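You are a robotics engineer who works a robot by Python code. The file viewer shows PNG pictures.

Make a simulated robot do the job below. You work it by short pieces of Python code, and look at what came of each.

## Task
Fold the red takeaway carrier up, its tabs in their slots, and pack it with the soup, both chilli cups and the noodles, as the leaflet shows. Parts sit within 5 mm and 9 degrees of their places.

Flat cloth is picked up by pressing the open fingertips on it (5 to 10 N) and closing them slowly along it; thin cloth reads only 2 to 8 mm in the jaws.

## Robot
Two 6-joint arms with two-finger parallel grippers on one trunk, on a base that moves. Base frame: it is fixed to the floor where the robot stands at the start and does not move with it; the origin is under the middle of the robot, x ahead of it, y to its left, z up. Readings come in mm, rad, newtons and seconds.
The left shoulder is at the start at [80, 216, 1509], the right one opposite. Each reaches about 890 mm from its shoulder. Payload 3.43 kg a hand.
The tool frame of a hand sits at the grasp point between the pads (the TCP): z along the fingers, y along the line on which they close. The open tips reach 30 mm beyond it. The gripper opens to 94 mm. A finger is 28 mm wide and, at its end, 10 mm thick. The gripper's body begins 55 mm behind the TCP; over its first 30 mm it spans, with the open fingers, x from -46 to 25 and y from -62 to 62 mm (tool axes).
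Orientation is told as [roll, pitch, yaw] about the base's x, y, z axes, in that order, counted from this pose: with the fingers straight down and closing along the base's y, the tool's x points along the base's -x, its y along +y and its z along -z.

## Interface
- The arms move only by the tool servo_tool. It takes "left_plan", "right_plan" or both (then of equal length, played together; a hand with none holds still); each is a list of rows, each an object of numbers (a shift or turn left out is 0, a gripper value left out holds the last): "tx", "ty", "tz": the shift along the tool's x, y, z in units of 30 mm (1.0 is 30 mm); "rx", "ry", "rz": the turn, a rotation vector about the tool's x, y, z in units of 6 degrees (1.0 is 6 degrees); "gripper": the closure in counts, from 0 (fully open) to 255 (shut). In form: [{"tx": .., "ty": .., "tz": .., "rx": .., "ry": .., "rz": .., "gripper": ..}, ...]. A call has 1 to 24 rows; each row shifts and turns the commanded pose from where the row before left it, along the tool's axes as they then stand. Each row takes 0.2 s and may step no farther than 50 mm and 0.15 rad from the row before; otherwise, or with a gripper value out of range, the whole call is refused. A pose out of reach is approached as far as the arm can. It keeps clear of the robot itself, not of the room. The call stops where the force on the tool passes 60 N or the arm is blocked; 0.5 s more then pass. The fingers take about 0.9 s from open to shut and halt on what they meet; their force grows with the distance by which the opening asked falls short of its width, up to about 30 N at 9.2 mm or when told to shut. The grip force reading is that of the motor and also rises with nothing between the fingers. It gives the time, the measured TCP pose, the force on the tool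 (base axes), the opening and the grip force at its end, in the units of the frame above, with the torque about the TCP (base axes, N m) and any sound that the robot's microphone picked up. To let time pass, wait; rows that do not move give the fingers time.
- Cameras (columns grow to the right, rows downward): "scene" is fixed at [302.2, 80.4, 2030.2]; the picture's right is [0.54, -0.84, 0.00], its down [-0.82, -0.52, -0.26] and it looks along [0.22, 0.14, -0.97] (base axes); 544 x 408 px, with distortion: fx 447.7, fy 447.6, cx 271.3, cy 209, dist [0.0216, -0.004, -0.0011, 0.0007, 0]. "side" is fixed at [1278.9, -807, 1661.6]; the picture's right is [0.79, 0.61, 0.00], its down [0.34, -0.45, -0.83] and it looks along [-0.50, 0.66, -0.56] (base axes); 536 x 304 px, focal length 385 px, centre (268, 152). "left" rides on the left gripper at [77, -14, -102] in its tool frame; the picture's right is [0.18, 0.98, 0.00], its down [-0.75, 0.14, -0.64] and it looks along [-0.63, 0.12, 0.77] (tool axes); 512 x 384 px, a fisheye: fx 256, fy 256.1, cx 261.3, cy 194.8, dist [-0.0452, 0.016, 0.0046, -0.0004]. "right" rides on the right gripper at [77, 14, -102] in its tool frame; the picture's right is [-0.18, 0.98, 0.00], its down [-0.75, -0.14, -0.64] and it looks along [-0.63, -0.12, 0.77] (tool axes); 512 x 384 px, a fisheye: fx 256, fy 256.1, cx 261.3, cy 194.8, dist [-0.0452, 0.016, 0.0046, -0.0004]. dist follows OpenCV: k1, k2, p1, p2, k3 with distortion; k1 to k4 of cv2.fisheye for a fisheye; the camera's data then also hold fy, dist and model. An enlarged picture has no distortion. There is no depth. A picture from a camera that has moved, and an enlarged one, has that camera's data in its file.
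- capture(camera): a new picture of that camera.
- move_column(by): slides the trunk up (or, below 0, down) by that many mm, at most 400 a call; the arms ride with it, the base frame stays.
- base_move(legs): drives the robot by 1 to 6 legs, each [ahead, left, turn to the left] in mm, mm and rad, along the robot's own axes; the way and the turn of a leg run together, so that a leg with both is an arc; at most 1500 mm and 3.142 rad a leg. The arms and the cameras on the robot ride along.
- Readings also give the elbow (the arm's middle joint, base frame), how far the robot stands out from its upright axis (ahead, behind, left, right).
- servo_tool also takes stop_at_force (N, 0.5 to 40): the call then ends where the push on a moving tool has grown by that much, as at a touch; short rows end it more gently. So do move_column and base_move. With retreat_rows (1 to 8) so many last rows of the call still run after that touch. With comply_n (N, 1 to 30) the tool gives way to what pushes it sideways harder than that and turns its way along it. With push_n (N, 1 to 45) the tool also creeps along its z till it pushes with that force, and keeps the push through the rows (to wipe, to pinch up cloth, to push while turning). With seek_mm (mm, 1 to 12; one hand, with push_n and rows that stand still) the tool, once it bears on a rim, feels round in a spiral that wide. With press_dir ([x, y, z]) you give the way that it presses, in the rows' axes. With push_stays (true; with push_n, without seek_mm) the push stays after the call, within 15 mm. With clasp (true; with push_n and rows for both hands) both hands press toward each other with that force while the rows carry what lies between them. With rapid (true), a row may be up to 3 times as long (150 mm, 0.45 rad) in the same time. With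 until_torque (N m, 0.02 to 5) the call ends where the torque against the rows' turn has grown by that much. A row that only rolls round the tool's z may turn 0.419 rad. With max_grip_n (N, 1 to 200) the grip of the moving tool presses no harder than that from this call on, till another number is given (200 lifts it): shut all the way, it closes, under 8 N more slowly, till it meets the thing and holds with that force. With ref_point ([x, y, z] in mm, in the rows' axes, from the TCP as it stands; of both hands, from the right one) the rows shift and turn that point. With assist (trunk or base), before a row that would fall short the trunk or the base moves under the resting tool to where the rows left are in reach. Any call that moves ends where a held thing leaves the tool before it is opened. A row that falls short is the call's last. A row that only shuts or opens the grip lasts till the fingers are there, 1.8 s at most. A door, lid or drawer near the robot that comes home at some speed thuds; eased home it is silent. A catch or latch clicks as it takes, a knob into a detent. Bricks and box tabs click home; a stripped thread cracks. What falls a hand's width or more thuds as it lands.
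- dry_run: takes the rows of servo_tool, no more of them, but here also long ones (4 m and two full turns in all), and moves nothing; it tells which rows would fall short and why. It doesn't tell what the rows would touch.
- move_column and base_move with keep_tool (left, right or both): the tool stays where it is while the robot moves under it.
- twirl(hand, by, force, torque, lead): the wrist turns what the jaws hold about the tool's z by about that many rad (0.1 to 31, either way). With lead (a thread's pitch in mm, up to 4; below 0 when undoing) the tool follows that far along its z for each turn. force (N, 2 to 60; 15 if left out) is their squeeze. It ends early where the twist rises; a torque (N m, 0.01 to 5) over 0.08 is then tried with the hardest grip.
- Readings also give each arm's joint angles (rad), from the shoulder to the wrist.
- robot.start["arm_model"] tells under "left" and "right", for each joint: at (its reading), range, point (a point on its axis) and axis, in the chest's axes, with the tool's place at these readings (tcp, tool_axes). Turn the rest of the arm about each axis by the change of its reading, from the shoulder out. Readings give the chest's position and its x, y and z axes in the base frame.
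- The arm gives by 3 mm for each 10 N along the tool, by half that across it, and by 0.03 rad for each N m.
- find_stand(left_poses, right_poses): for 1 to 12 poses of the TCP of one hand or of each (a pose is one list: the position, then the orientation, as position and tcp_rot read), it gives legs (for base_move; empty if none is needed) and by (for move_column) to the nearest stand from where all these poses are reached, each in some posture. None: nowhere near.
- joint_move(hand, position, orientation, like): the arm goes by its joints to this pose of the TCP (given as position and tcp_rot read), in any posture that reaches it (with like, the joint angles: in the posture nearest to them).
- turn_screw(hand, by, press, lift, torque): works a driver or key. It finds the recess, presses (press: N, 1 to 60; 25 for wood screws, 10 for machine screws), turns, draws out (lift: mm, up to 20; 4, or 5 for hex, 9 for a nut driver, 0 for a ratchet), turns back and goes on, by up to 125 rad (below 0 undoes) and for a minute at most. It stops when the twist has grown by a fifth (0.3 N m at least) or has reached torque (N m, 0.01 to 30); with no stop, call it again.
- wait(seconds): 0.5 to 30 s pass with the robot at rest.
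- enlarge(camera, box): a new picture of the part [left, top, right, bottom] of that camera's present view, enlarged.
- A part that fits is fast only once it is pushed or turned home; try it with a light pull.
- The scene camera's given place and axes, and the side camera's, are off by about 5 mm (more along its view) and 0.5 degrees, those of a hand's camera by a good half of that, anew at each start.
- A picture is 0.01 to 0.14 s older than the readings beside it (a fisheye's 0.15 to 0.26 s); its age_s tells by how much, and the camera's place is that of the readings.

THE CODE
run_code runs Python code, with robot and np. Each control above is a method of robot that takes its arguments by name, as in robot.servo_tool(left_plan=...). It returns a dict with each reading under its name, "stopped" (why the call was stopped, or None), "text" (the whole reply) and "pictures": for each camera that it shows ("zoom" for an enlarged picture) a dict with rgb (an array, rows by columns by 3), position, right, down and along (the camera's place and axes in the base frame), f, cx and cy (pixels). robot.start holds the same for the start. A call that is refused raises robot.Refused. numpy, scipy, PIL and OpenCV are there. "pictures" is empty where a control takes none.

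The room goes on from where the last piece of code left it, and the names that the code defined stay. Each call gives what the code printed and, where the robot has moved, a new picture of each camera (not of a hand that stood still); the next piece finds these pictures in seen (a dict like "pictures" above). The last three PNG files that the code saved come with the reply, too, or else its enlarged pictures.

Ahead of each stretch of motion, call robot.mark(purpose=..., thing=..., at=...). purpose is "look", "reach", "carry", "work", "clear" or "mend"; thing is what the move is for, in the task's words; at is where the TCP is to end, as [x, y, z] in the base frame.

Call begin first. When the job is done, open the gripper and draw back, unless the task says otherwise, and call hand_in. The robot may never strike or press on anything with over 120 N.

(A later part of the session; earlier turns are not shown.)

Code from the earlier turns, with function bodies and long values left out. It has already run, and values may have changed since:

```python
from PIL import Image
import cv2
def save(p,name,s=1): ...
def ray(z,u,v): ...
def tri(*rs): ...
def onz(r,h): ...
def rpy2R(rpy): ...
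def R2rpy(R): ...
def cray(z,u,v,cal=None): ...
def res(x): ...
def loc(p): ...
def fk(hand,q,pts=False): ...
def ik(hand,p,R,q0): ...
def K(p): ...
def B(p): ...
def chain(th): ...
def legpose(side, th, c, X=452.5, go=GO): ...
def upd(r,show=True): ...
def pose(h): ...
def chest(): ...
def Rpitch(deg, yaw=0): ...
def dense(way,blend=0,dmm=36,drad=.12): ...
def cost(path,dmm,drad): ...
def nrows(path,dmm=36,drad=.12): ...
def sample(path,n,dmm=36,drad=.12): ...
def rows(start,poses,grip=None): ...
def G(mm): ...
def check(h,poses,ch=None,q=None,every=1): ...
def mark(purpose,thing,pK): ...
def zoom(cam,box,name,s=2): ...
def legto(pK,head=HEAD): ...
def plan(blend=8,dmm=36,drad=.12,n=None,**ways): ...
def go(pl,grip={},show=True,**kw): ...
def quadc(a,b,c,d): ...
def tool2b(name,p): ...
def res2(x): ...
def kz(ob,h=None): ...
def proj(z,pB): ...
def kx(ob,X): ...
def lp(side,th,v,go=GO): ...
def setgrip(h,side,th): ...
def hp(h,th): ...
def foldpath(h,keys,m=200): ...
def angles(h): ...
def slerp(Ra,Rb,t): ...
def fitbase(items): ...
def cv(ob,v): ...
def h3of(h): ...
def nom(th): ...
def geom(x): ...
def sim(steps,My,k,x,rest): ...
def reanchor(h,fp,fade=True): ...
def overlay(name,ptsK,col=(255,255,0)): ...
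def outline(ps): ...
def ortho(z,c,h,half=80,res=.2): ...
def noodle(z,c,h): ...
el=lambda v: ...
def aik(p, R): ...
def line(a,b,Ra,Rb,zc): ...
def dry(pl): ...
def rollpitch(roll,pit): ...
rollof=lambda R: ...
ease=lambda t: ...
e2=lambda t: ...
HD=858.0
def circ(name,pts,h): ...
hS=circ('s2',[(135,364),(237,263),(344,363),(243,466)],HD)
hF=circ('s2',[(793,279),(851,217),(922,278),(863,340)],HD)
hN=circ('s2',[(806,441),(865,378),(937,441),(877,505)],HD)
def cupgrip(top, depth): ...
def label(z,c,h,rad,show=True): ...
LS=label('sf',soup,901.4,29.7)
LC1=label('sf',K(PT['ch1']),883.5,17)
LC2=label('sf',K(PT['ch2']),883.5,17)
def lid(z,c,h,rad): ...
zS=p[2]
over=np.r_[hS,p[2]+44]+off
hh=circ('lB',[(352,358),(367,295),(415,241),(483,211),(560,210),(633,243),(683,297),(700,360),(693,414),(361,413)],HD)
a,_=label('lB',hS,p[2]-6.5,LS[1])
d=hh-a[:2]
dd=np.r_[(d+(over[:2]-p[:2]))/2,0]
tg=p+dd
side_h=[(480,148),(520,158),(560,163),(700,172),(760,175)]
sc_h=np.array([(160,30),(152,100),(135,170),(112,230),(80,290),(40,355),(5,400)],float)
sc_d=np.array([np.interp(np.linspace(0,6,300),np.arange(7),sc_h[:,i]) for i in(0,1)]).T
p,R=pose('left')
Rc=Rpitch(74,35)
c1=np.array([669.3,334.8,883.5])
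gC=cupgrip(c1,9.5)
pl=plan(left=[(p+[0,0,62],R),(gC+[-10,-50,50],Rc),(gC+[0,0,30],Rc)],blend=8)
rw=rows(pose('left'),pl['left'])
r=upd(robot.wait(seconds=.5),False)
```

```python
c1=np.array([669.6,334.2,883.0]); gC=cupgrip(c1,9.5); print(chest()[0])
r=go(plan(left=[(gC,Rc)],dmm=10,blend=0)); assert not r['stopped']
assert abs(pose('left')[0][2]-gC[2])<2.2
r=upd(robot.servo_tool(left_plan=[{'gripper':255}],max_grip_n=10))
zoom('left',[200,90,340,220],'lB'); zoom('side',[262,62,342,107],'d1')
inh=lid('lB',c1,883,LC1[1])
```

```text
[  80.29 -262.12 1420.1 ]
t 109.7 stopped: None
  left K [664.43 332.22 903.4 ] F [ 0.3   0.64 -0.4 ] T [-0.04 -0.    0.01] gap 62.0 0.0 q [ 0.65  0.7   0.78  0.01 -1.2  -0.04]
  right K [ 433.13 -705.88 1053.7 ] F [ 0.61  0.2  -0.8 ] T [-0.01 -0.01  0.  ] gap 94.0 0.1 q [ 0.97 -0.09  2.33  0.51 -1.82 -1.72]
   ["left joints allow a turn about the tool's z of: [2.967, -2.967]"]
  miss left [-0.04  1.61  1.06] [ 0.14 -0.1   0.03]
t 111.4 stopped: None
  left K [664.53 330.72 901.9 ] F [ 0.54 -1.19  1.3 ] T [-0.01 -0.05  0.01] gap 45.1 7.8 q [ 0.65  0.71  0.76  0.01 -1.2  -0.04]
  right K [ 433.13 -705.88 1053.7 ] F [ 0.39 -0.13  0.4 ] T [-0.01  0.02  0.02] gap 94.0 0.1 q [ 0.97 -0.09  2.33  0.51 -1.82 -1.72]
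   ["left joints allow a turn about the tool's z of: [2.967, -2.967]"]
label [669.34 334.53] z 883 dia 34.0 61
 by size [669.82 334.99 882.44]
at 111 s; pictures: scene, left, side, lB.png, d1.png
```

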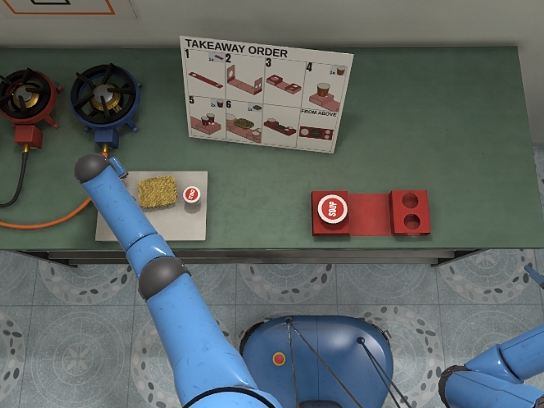

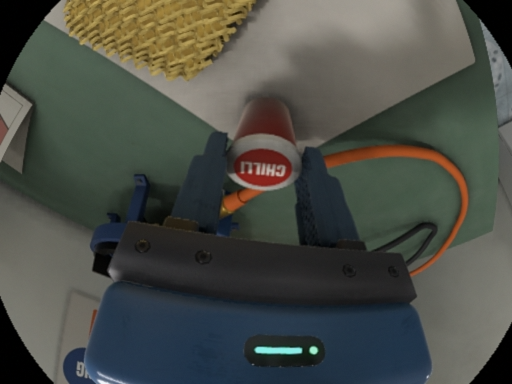

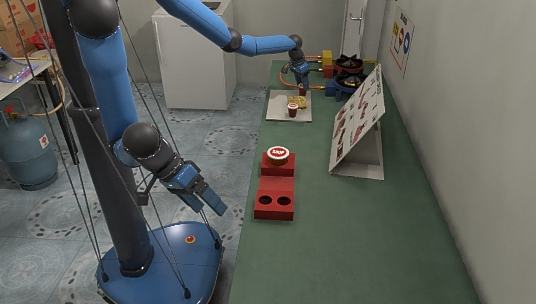

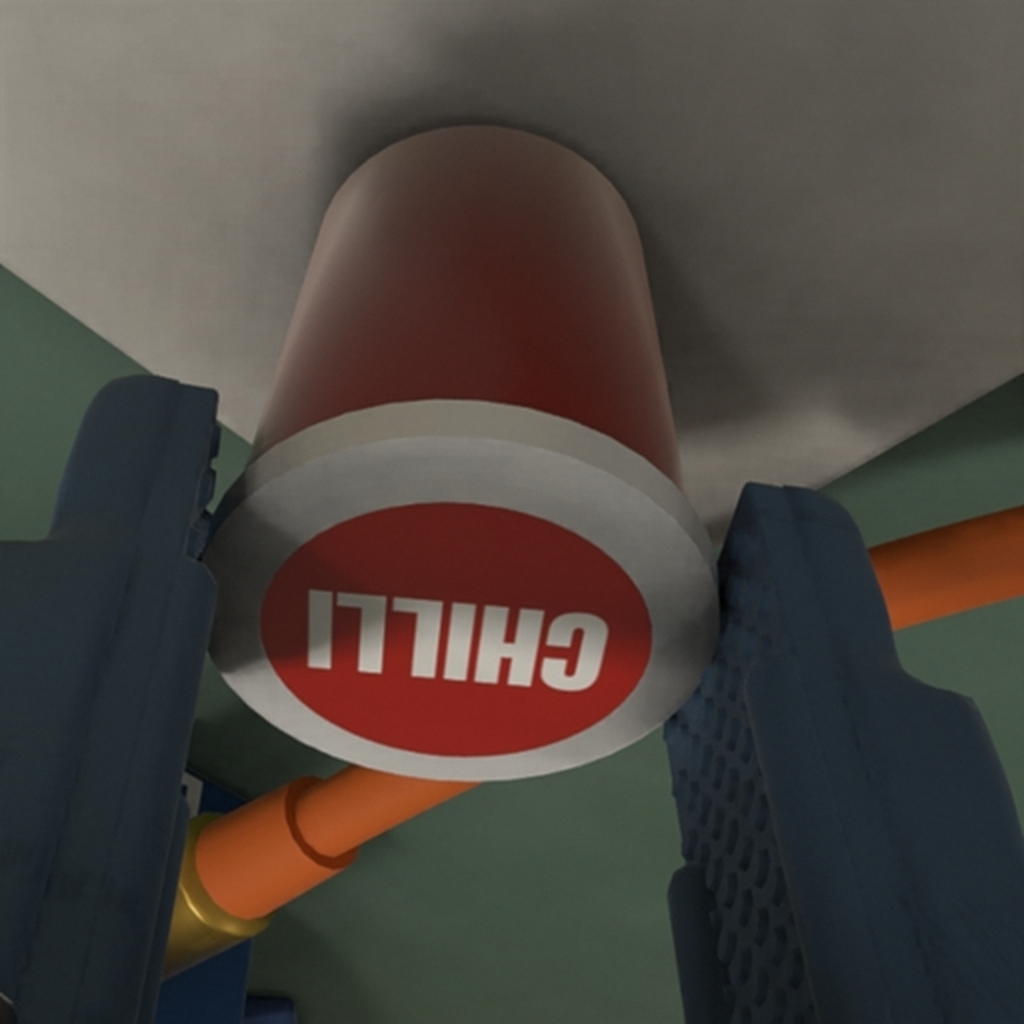

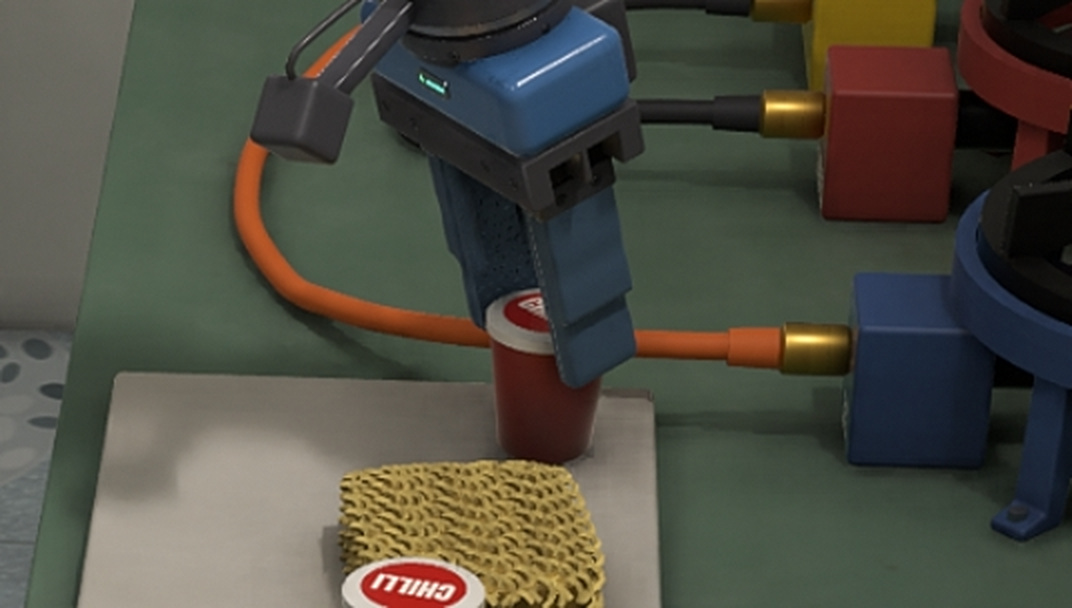

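```python
def carry_chilli(top,hole,yaw,thing):
    global offT,zPick
    p,R=pose('left'); offT=R.T@(top-p); offT[1]=0; zPick=p[2]; Rt=Rpitch(74,yaw)
    end=np.r_[hole,top[2]-9.3]-Rt@offT; over=end+[0,0,47]
    pl=plan(left=[(p+[0,0,78],R),(end+[0,70,87],Rt),(over,Rt)],dmm=40,blend=8); check('left',pl['left']+[(end,Rt)]); dry({'left':pl['left']+[(end,Rt)]}); print(len(pl['left']))
    mark('carry',thing,end)
    r=go(pl); upd(robot.wait(seconds=.5),False)
    p,R=pose('left'); print('lid',p+R@offT,'hole',hole)
    zoom('left',[190,50,350,210],'lB'); zoom('side',[235,165,325,225],'d1')
    return end
endF=carry_chilli(np.array([669.4,334.7,883]),hF,-20,'far chilli cup')
```

```text
left err 0.0001 margin 0.27 end [-0.79  0.65  0.84 -0.13 -1.23  0.47] min [-0.79  0.22  0.84 -0.13 -1.74 -0.04] max [ 0.65  0.69  1.79  0.01 -1.23  0.47] step 0.1896512055758084
every row is in reach
24
t 116.8 stopped: None
  left K [ 608.67 -463.84  940.5 ] F [ 0.13  0.39 -0.6 ] T [0.01 0.01 0.  ] gap 45.1 7.6 q [-0.78  0.62  1.04 -0.12 -1.41  0.44]
  right K [ 432.99 -705.91 1053.7 ] F [-0.56  0.24 -0.3 ] T [ 0.01 -0.03  0.01] gap 94.0 0.0 q [ 0.97 -0.09  2.33  0.51 -1.82 -1.72]
   ["left joints allow a turn about the tool's z of: [3.316, -2.443]"]
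  miss left [0.59 2.13 0.92] [-0.14  0.25  0.06]
lid [ 614.72 -465.97  921.5 ] hole [ 614.03 -468.13]
at 117 s; pictures: scene, left, side, lB.png, d1.png
```

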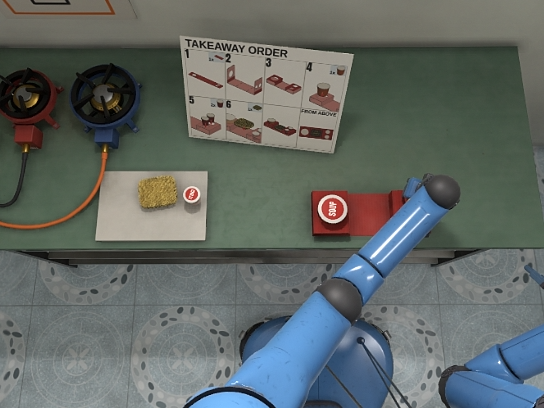

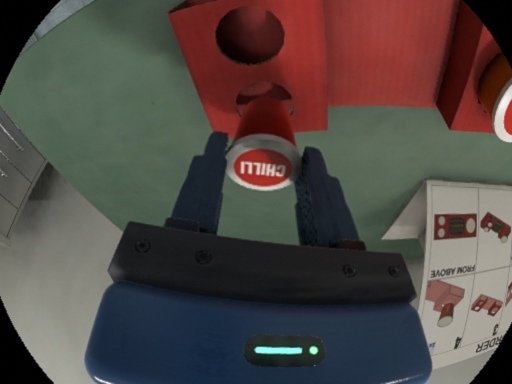

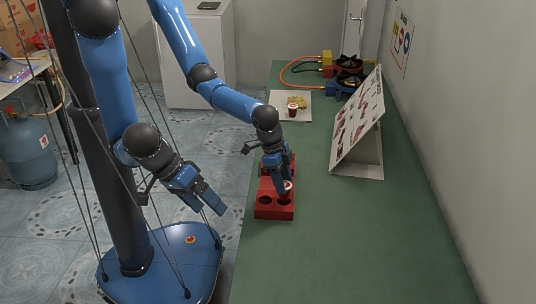

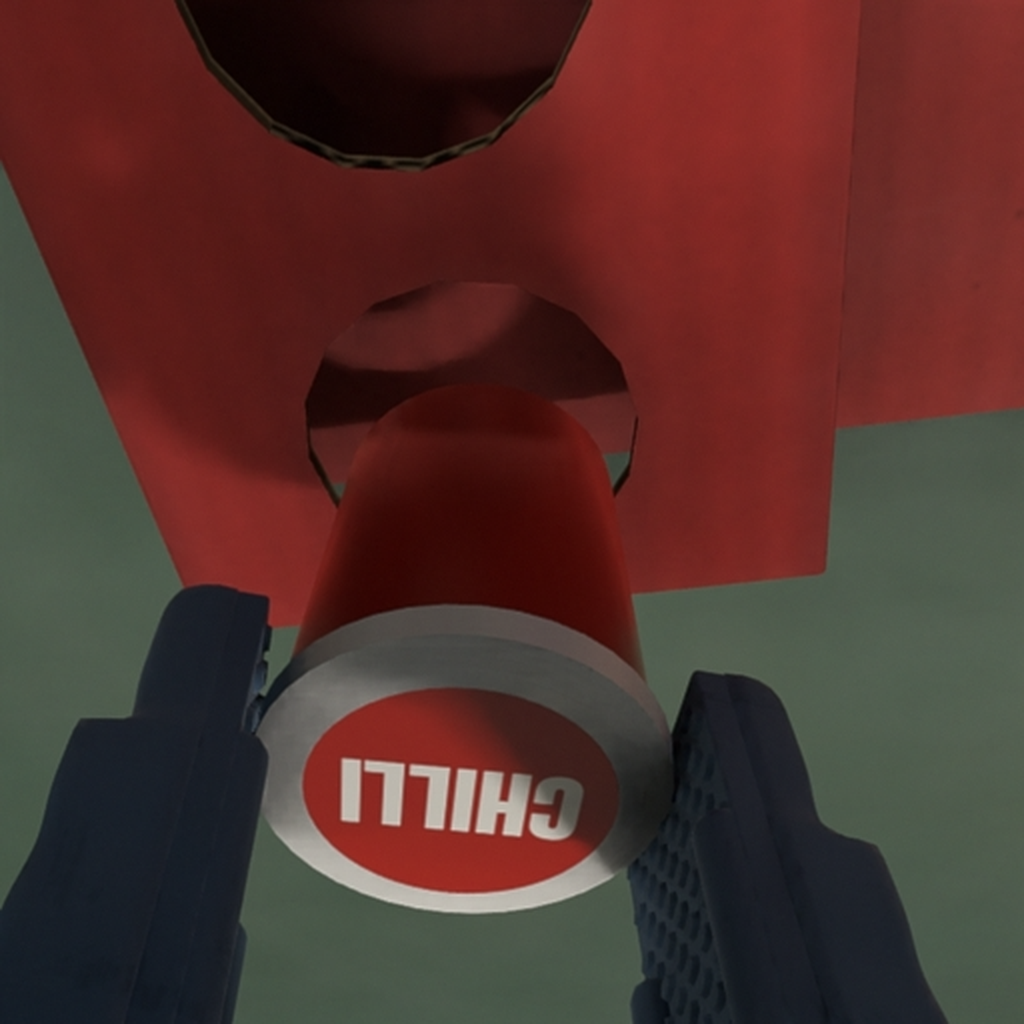

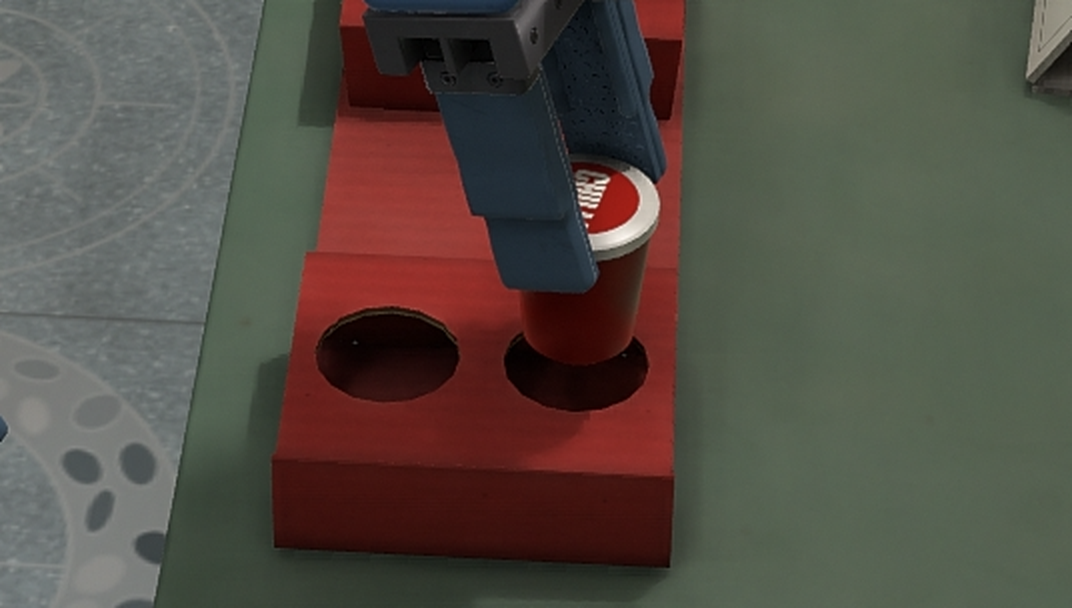

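```python
def lower_chilli(hh):
    p,R=pose('left'); top=p+R@offT; d=np.r_[hh-top[:2],0]; print(d); assert np.linalg.norm(d)<4.5
    tg=p+d; tg[2]=zPick-9.3+5
    r=go(plan(left=[(p+d-[0,0,9],R),(tg,R)],dmm=10,blend=4)); assert not r['stopped']
    p,R=pose('left'); d=np.r_[(tg-p)[:2]*.6,0]
    r=go(plan(left=[(p+d-[0,0,3],R),(p+d-[0,0,12],R)],dmm=2,blend=0),stop_at_force=2.5)
    p,R=pose('left'); print('lid',p+R@offT,'finger corner z',(p+R@[14,0,30])[2])
    zoom('left',[190,70,350,230],'lB'); zoom('side',[235,170,325,225],'d1')
hh=circ('lB',[(305,407),(325,354),(372,307),(437,283),(513,285),(577,314),(621,361),(639,415),(634,471),(309,460)],HD)
lower_chilli((hh+hF)/2)
```

```text
circle [ 613.97 -466.73] dia 45.3
[-0.72 -1.46  0.  ]
t 118.8 stopped: None
  left K [ 607.86 -467.84  898.1 ] F [ 0.47  0.17 -0.5 ] T [-0.   -0.02 -0.02] gap 45.1 7.7 q [-0.79  0.65  0.86 -0.12 -1.25  0.46]
  right K [ 433.1 -706.1 1053.6] F [-0.17  0.11 -0.7 ] T [0.01 0.01 0.01] gap 94.0 0.0 q [ 0.97 -0.09  2.33  0.51 -1.82 -1.72]
   ["left joints allow a turn about the tool's z of: [3.491, -2.443]"]
  miss left [-0.29 -2.65  0.5 ] [ 0.1  -0.04  0.03]
t 120.4 stopped: stopped in row 6 (left hand): the force on the tool changed by as much as was asked; the commanded pose now lies on the row's line, as far along as the tool got
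  left K [ 610.04 -464.85  892.3 ] F [ 0.56 -0.24  0.9 ] T [-0.01 -0.05  0.  ] gap 45.1 8.4 q [-0.78  0.65  0.84 -0.12 -1.23  0.46]
  right K [ 433.1 -706.1 1053.5] F [ 0.59 -0.38  0.4 ] T [ 0.02 -0.01  0.01] gap 94.0 0.0 q [ 0.97 -0.09  2.33  0.51 -1.82 -1.72]
   ["left joints allow a turn about the tool's z of: [3.491, -2.443]", "stopped in row 6 (left hand): the force on the tool changed by as much as was asked; the commanded pose now lies on the row's line, as far along as the tool got"]
  miss left [2.01 1.4  6.2 ] [0. 0. 0.]
lid [ 615.91 -467.05  873.4 ] finger corner z 859.620506663655
at 120 s; pictures: scene, left, side, lB.png, d1.png
```

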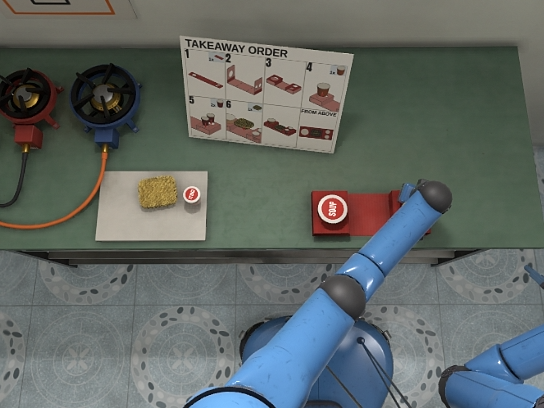

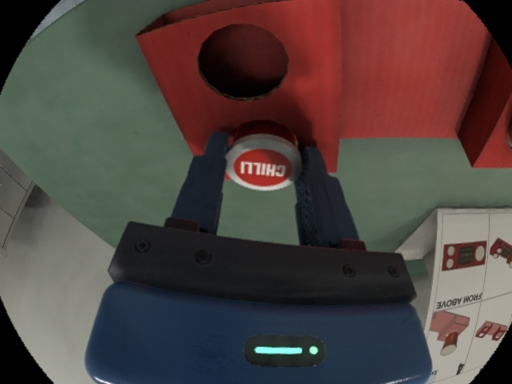

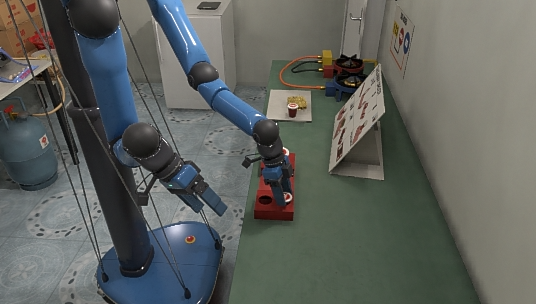

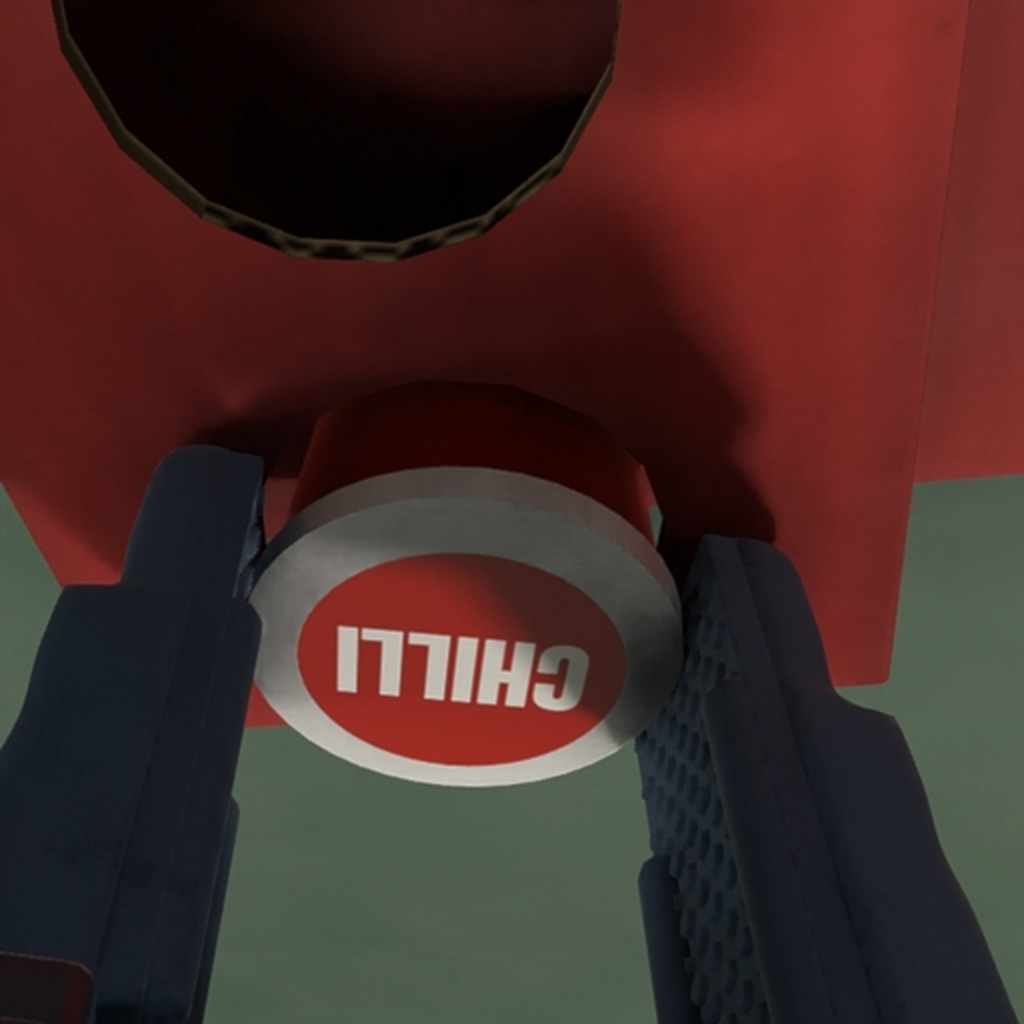

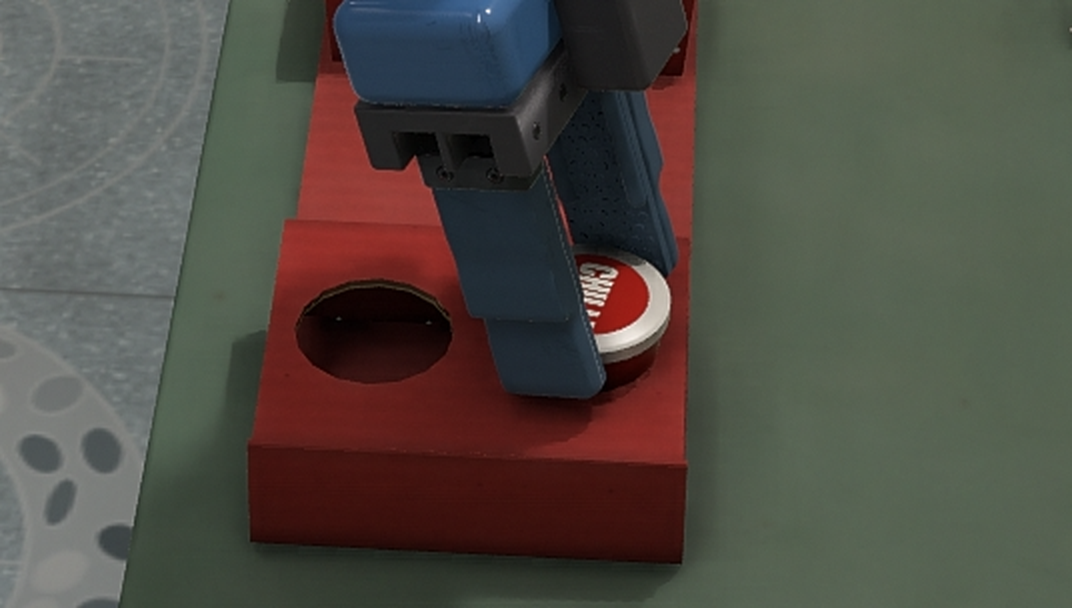

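```python
zoom('scene',[120,162,210,230],'sn'); c2,_=label('sn',LC2[0],883.3,17)
mark('clear','far chilli cup',pose('left')[0]+[0,0,50])
r=upd(robot.servo_tool(left_plan=[{'gripper':G(62)}]))
p,R=pose('left'); Rc=Rpitch(74,0); gC=cupgrip(c2,9.3)
pl=plan(left=[(p+[0,0,62],R),(gC+[0,-50,48],Rc),(gC+[0,0,30],Rc)],blend=8,dmm=40); dry({'left':pl['left']+[(gC,Rc)]})
mark('reach','near chilli cup',gC)
r=go(pl); upd(robot.wait(seconds=.5),False)
zoom('left',[200,90,340,220],'lB'); zoom('scene',[300,165,440,270],'s2')
q=lid('lB',c2,883.3,LC1[1]); label('s2',hF,873.7,LC1[1])
if np.linalg.norm(q-c2)<3.5:
    c2=(c2+q)/2; gC=cupgrip(c2,9.3)
    r=go(plan(left=[(gC,Rc)],dmm=10,blend=0)); assert not r['stopped']
    assert abs(pose('left')[0][2]-gC[2])<2.2
    r=upd(robot.servo_tool(left_plan=[{'gripper':255}],max_grip_n=10))
    zoom('left',[200,90,340,220],'lC'); inh=lid('lC',c2,883,LC1[1])
```

```text
label [625.91 120.96] z 883.3 dia 34.11 72
t 121.2 stopped: None
  left K [ 608.76 -463.89  892.3 ] F [-0.39  0.13 -0.6 ] T [-0.01 -0.    0.  ] gap 62.1 0.0 q [-0.78  0.65  0.84 -0.12 -1.24  0.46]
  right K [ 433.02 -706.04 1053.6 ] F [-0.59  0.38 -0.1 ] T [-0.01 -0.01  0.  ] gap 94.0 0.1 q [ 0.97 -0.09  2.33  0.51 -1.82 -1.72]
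   ["left joints allow a turn about the tool's z of: [3.491, -2.443]"]
every row is in reach
t 125.2 stopped: None
  left K [618.09 119.67 934.1 ] F [ 0.28 -0.3   0.5 ] T [-0.    0.01  0.02] gap 62.1 0.0 q [ 0.4   0.23  1.63  0.11 -1.6  -0.38]
  right K [ 433.24 -705.71 1053.7 ] F [-0.28  0.3  -0.3 ] T [0.04 0.   0.02] gap 94.0 0.1 q [ 0.97 -0.09  2.33  0.51 -1.82 -1.72]
   ["left joints allow a turn about the tool's z of: [2.618, -3.316]"]
  miss left [-1.5  -1.29  1.26] [-0.06 -0.56 -0.19]
label [625.98 121.11] z 883.3 dia 33.98 72
 by size [626.73 121.22 882.48]
label [ 615.29 -467.48] z 873.7 dia 34.13 72
t 126.9 stopped: None
  left K [620.27 120.64 902.3 ] F [-0.61  0.16 -0.5 ] T [-0.01  0.02  0.03] gap 62.1 0.1 q [ 0.4   0.23  1.53  0.11 -1.5  -0.39]
  right K [ 433.07 -705.96 1053.7 ] F [ 0.15 -0.69 -0.6 ] T [-0.   -0.02  0.  ] gap 94.0 0.0 q [ 0.97 -0.09  2.33  0.51 -1.82 -1.72]
   ["left joints allow a turn about the tool's z of: [2.618, -3.316]"]
  miss left [ 0.27 -0.45 -0.13] [ 0.11 -0.04 -0.08]
t 129.0 stopped: None
  left K [620.46 121.11 902.7 ] F [0.05 0.44 0.7 ] T [-0.02  0.02 -0.03] gap 45.2 7.8 q [ 0.4   0.23  1.53  0.11 -1.5  -0.39]
  right K [ 432.94 -705.99 1053.6 ] F [ 0.23 -0.39 -0.4 ] T [-0.02  0.01  0.02] gap 94.0 0.0 q [ 0.97 -0.09  2.33  0.51 -1.82 -1.72]
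   ["left joints allow a turn about the tool's z of: [2.618, -3.316]"]
label [624.75 120.66] z 883 dia 33.86 68
 by size [625.86 120.82 882.06]
at 129 s; pictures: scene, left, side, lB.png, s2.png, lC.png
```

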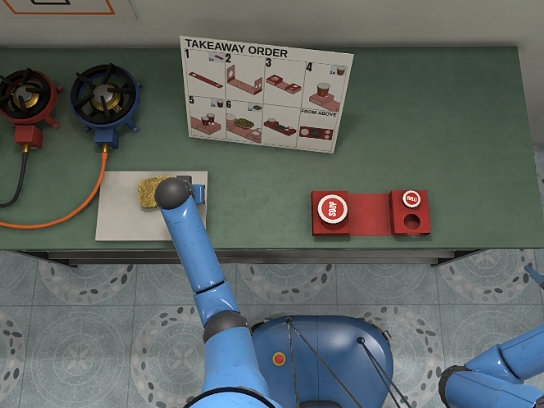

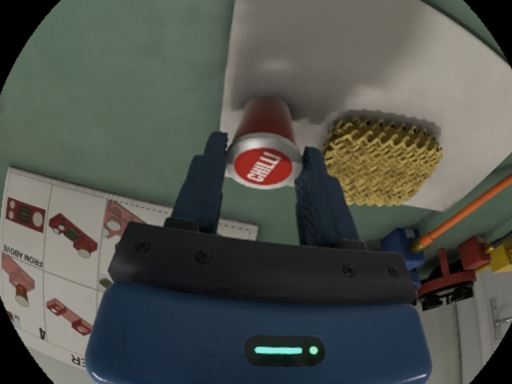

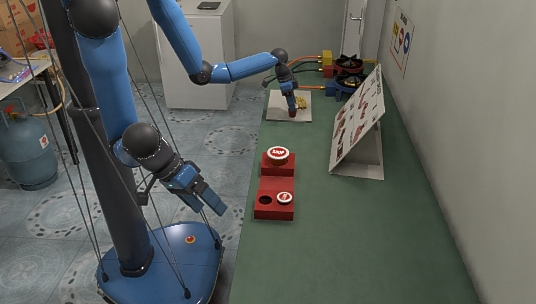

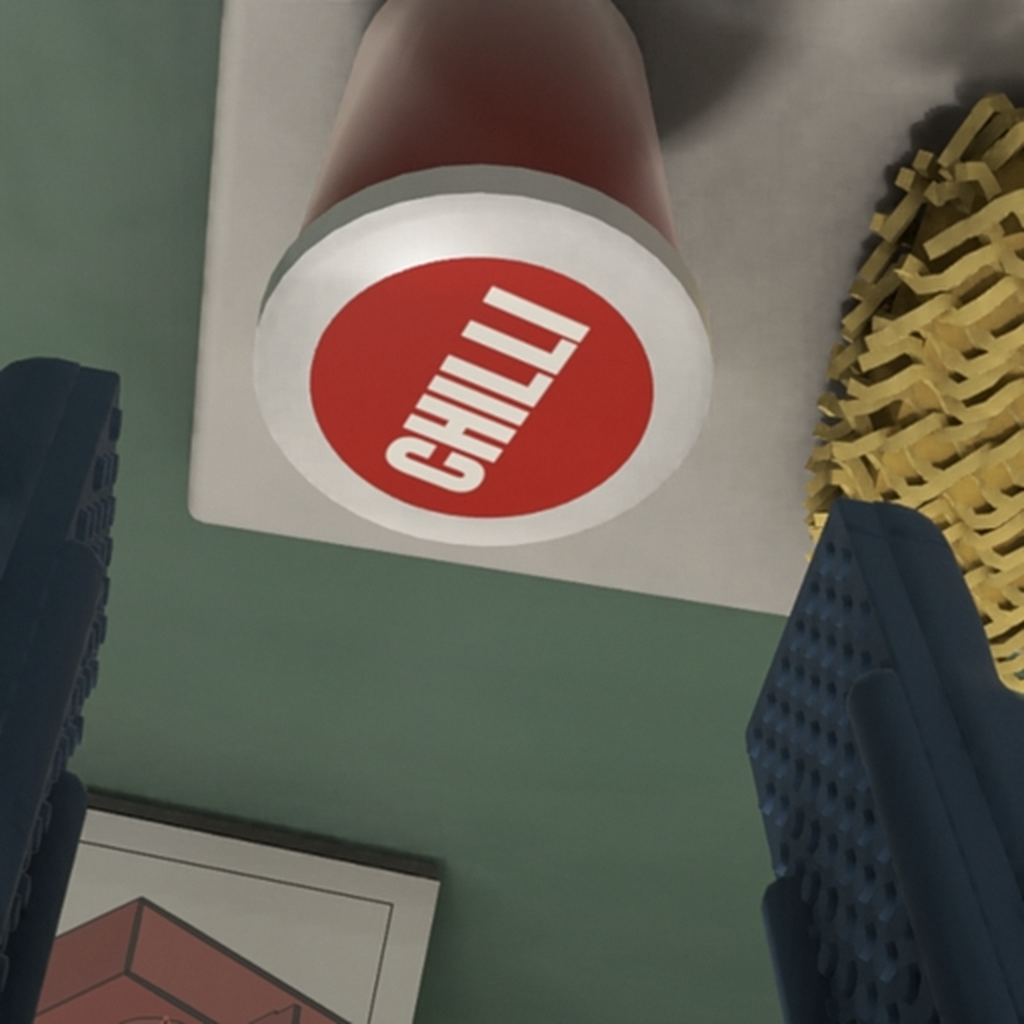

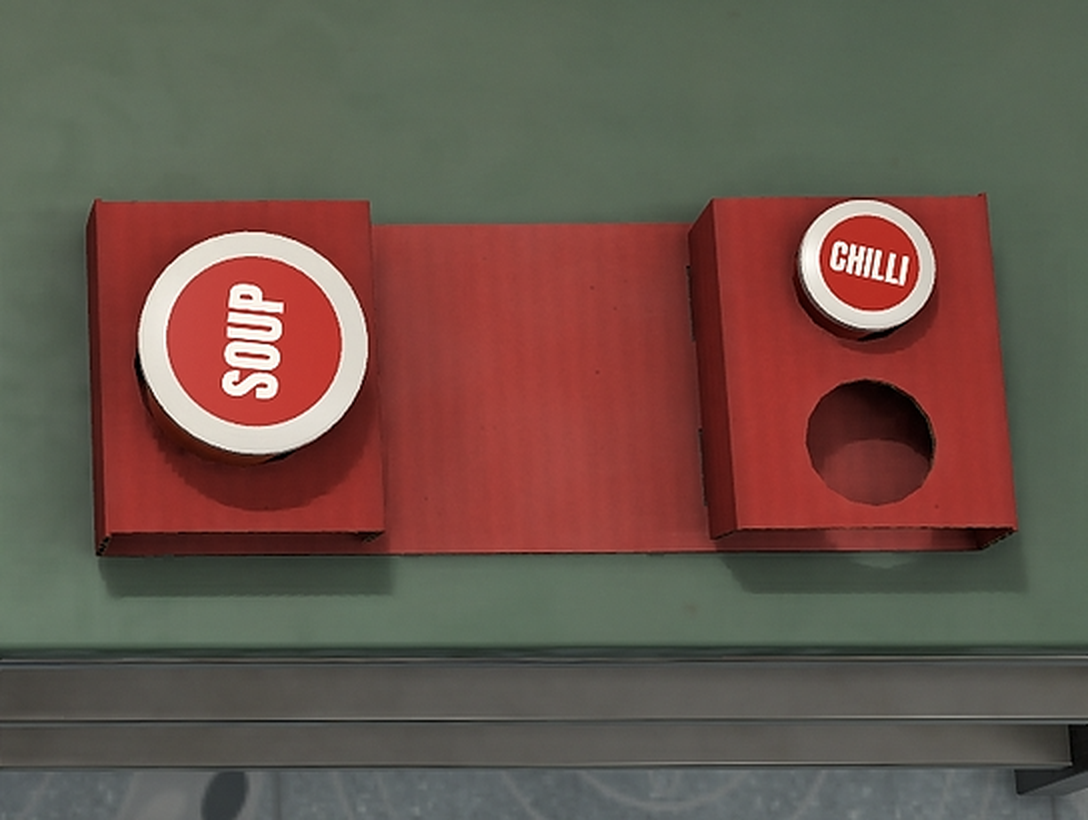

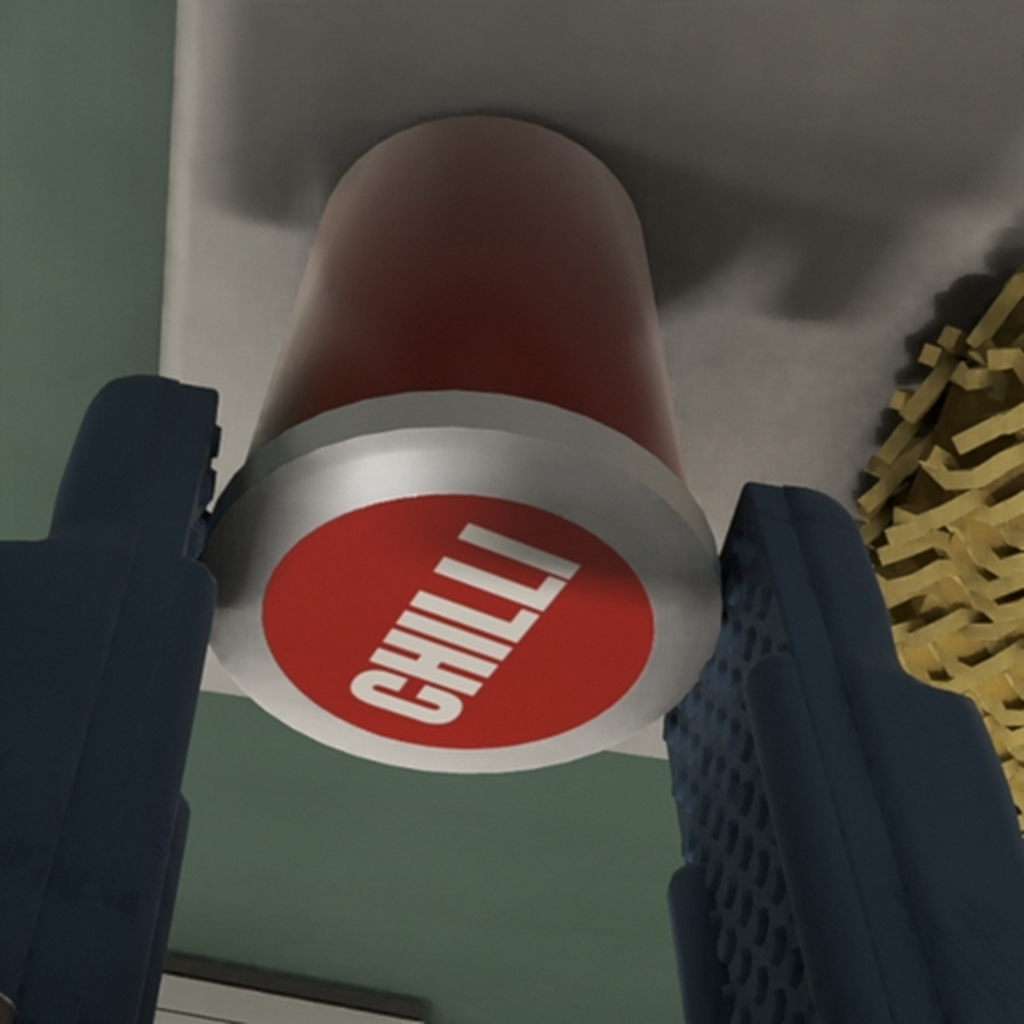

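```python
zoom('left',[310,90,455,225],'lN')
endN=carry_chilli(np.array([625.8,121,883]),hN,-5,'near chilli cup')
```

```text
left err 0.0 margin 0.23 end [-0.89  0.54  1.03 -0.2  -1.38  0.82] min [-0.89  0.12  1.03 -0.2  -1.77 -0.38] max [ 0.39  0.54  1.93  0.1  -1.38  0.82] step 0.1588425035931489
every row is in reach
19
t 133.4 stopped: None
  left K [ 550.62 -466.56  943.1 ] F [0.03 0.22 0.4 ] T [0.01 0.01 0.01] gap 45.2 7.6 q [-0.89  0.53  1.21 -0.2  -1.54  0.79]
  right K [ 432.99 -705.91 1053.7 ] F [ 1.28 -0.23  0.2 ] T [-0.04  0.01  0.02] gap 94.0 0.0 q [ 0.97 -0.09  2.33  0.51 -1.82 -1.72]
   ["left joints allow a turn about the tool's z of: [3.665, -2.094]"]
  miss left [0.   1.45 2.7 ] [-0.06 -0.1   0.17]
lid [ 556.24 -466.97  923.41] hole [ 555.92 -468.48]
at 134 s; pictures: scene, left, side, lN.png, lB.png, d1.png
```

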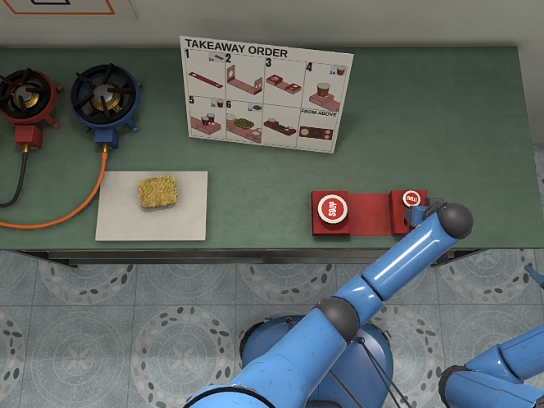

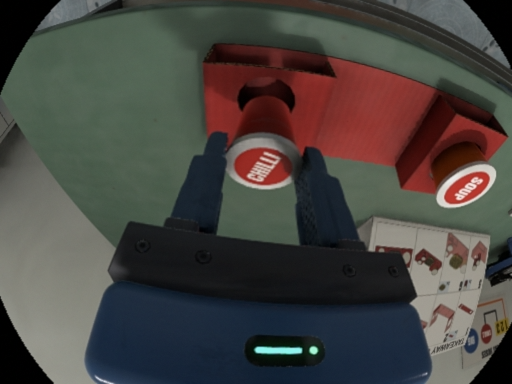

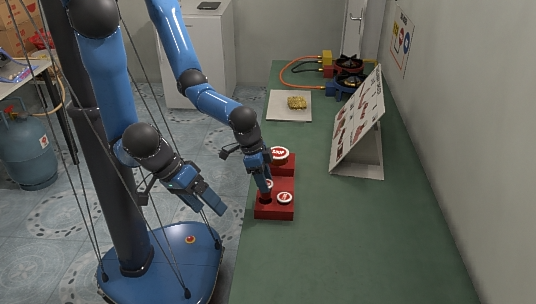

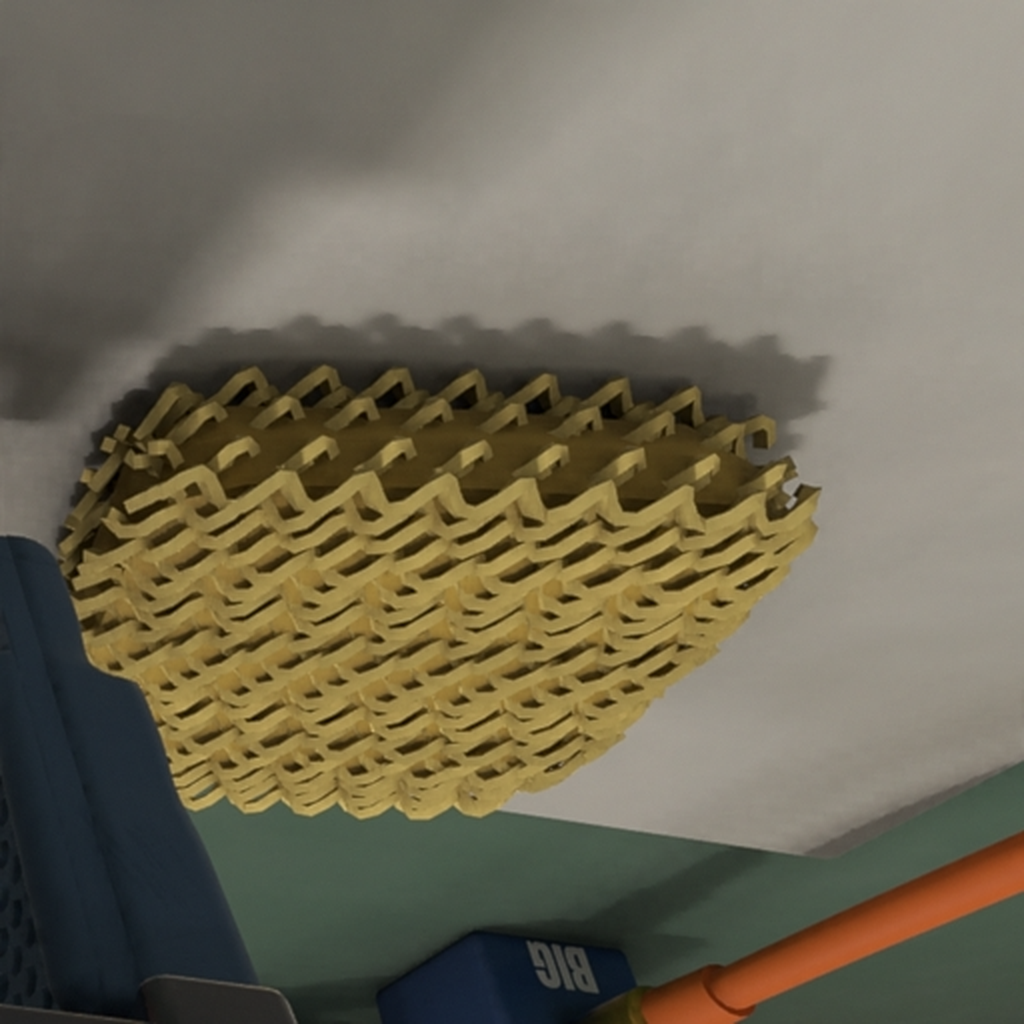

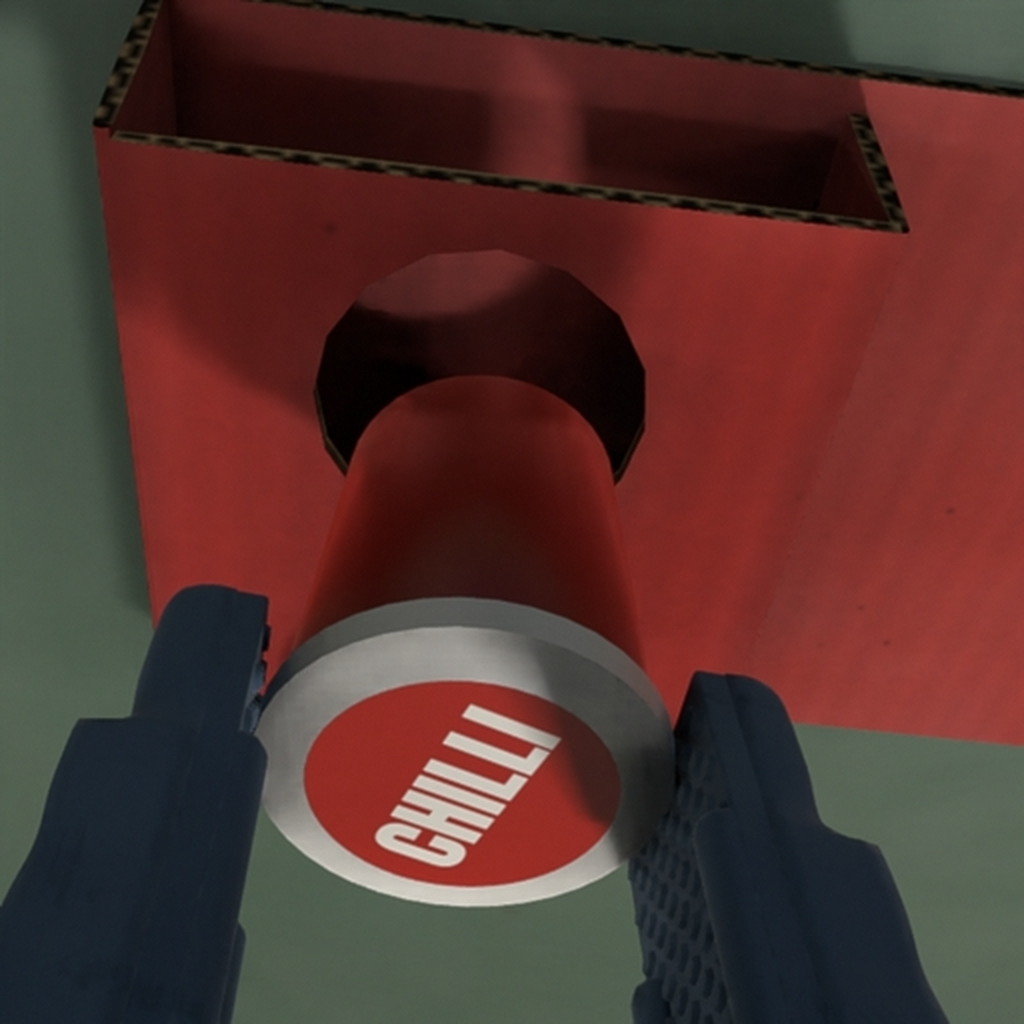

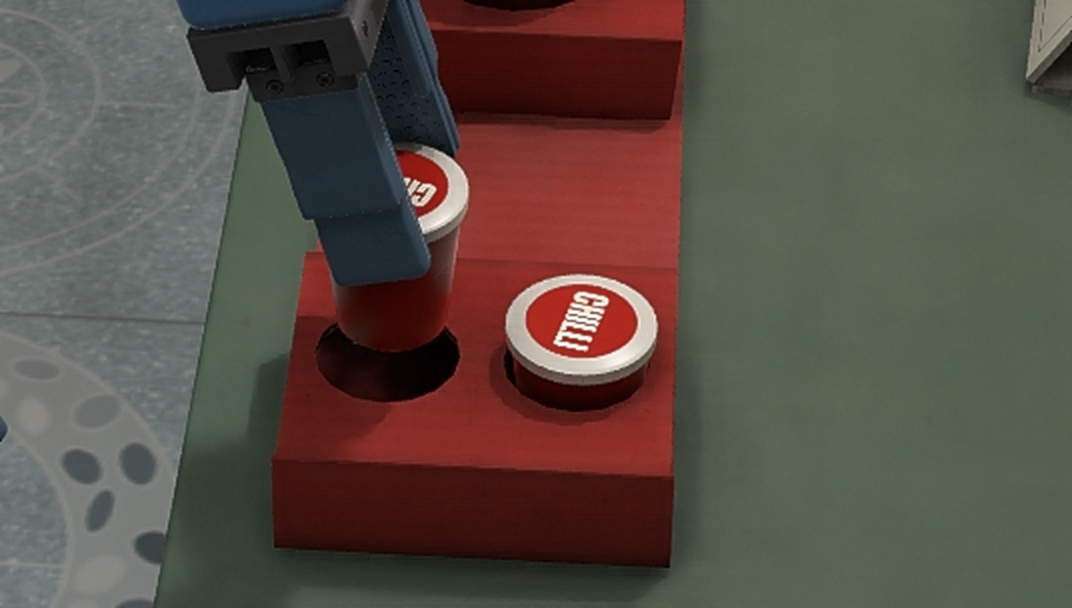

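```python
hh=circ('lB',[(314,394),(327,335),(367,286),(429,255),(500,250),(568,271),(619,316),(646,373),(644,431),(329,450)],HD)
p,R=pose('left')
lower_chilli((hh+hN+(p+R@offT)[:2])/3)
zoom('scene',[120,162,210,230],'sn'); im=noodle('sn',[630,215],843)
# height of the noodles' top by matching two views
best=[]
for h in np.arange(846,864,1.):
    a=ortho('sn',[645,222],h,30,.4)[0][...,0].astype(np.float32); b=ortho('lN',[645,222],h,26,.4)[0][...,0].astype(np.float32)
    m_=cv2.matchTemplate(cv2.GaussianBlur(a,(0,0),1.5),cv2.GaussianBlur(b,(0,0),1.5),cv2.TM_CCOEFF_NORMED); i=np.unravel_index(m_.argmax(),m_.shape); best.append((h,m_.max(),(i[0]-10)*.4,(i[1]-10)*.4))
print(np.array(best)[::2])
Image.fromarray(im).save('n.png')
```

```text
circle [ 556.42 -467.86] dia 44.4
[-0.05 -0.8   0.  ]
t 135.6 stopped: None
  left K [ 551.17 -468.47  898.6 ] F [ 0.66  0.29 -0.8 ] T [-0.   -0.02  0.02] gap 45.2 8.2 q [-0.89  0.54  1.05 -0.2  -1.4   0.82]
  right K [ 433.1 -706.1 1053.6] F [-0.58  0.02 -1.  ] T [ 0.   -0.01  0.  ] gap 94.0 0.2 q [ 0.97 -0.09  2.33  0.51 -1.82 -1.72]
   ["left joints allow a turn about the tool's z of: [3.84, -2.094]"]
  miss left [ 0.32 -1.17  0.2 ] [0. 0. 0.]
t 137.1 stopped: stopped in row 5 (left hand): the force on the tool changed by as much as was asked; the commanded pose now lies on the row's line, as far along as the tool got
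  left K [ 549.89 -467.51  893.3 ] F [-0.05 -0.8   1.  ] T [ 0.02 -0.01  0.03] gap 45.2 7.3 q [-0.89  0.53  1.04 -0.2  -1.38  0.83]
  right K [ 433.15 -707.68 1052.7 ] F [-0.39  0.13  0.3 ] T [ 0.01  0.03 -0.01] gap 94.0 0.1 q [ 0.97 -0.09  2.33  0.51 -1.83 -1.72]
   ["left joints allow a turn about the tool's z of: [3.84, -2.094]", "stopped in row 5 (left hand): the force on the tool changed by as much as was asked; the commanded pose now lies on the row's line, as far along as the tool got"]
  miss left [-1.1   0.25  6.7 ] [0.07 0.17 0.02]
lid [ 555.17 -467.96  873.59] finger corner z 860.6097513785153
noodles 644.5999877929687 222.89999999999998 [ 91.5  107.58] 80.53767395019531
[[846.     0.23   1.2    0.  ]
 [848.     0.29   4.     4.  ]
 [850.     0.59   3.6    3.2 ]
 [852.     0.66   2.4    2.  ]
 [854.     0.69   0.8    0.8 ]
 [856.     0.66  -0.8   -0.4 ]
 [858.     0.57  -2.4   -2.  ]
 [860.     0.44  -4.    -3.2 ]
 [862.     0.18   1.2    0.4 ]]
at 137 s; pictures: scene, left, side, d1.png, sn.png, n.png
```

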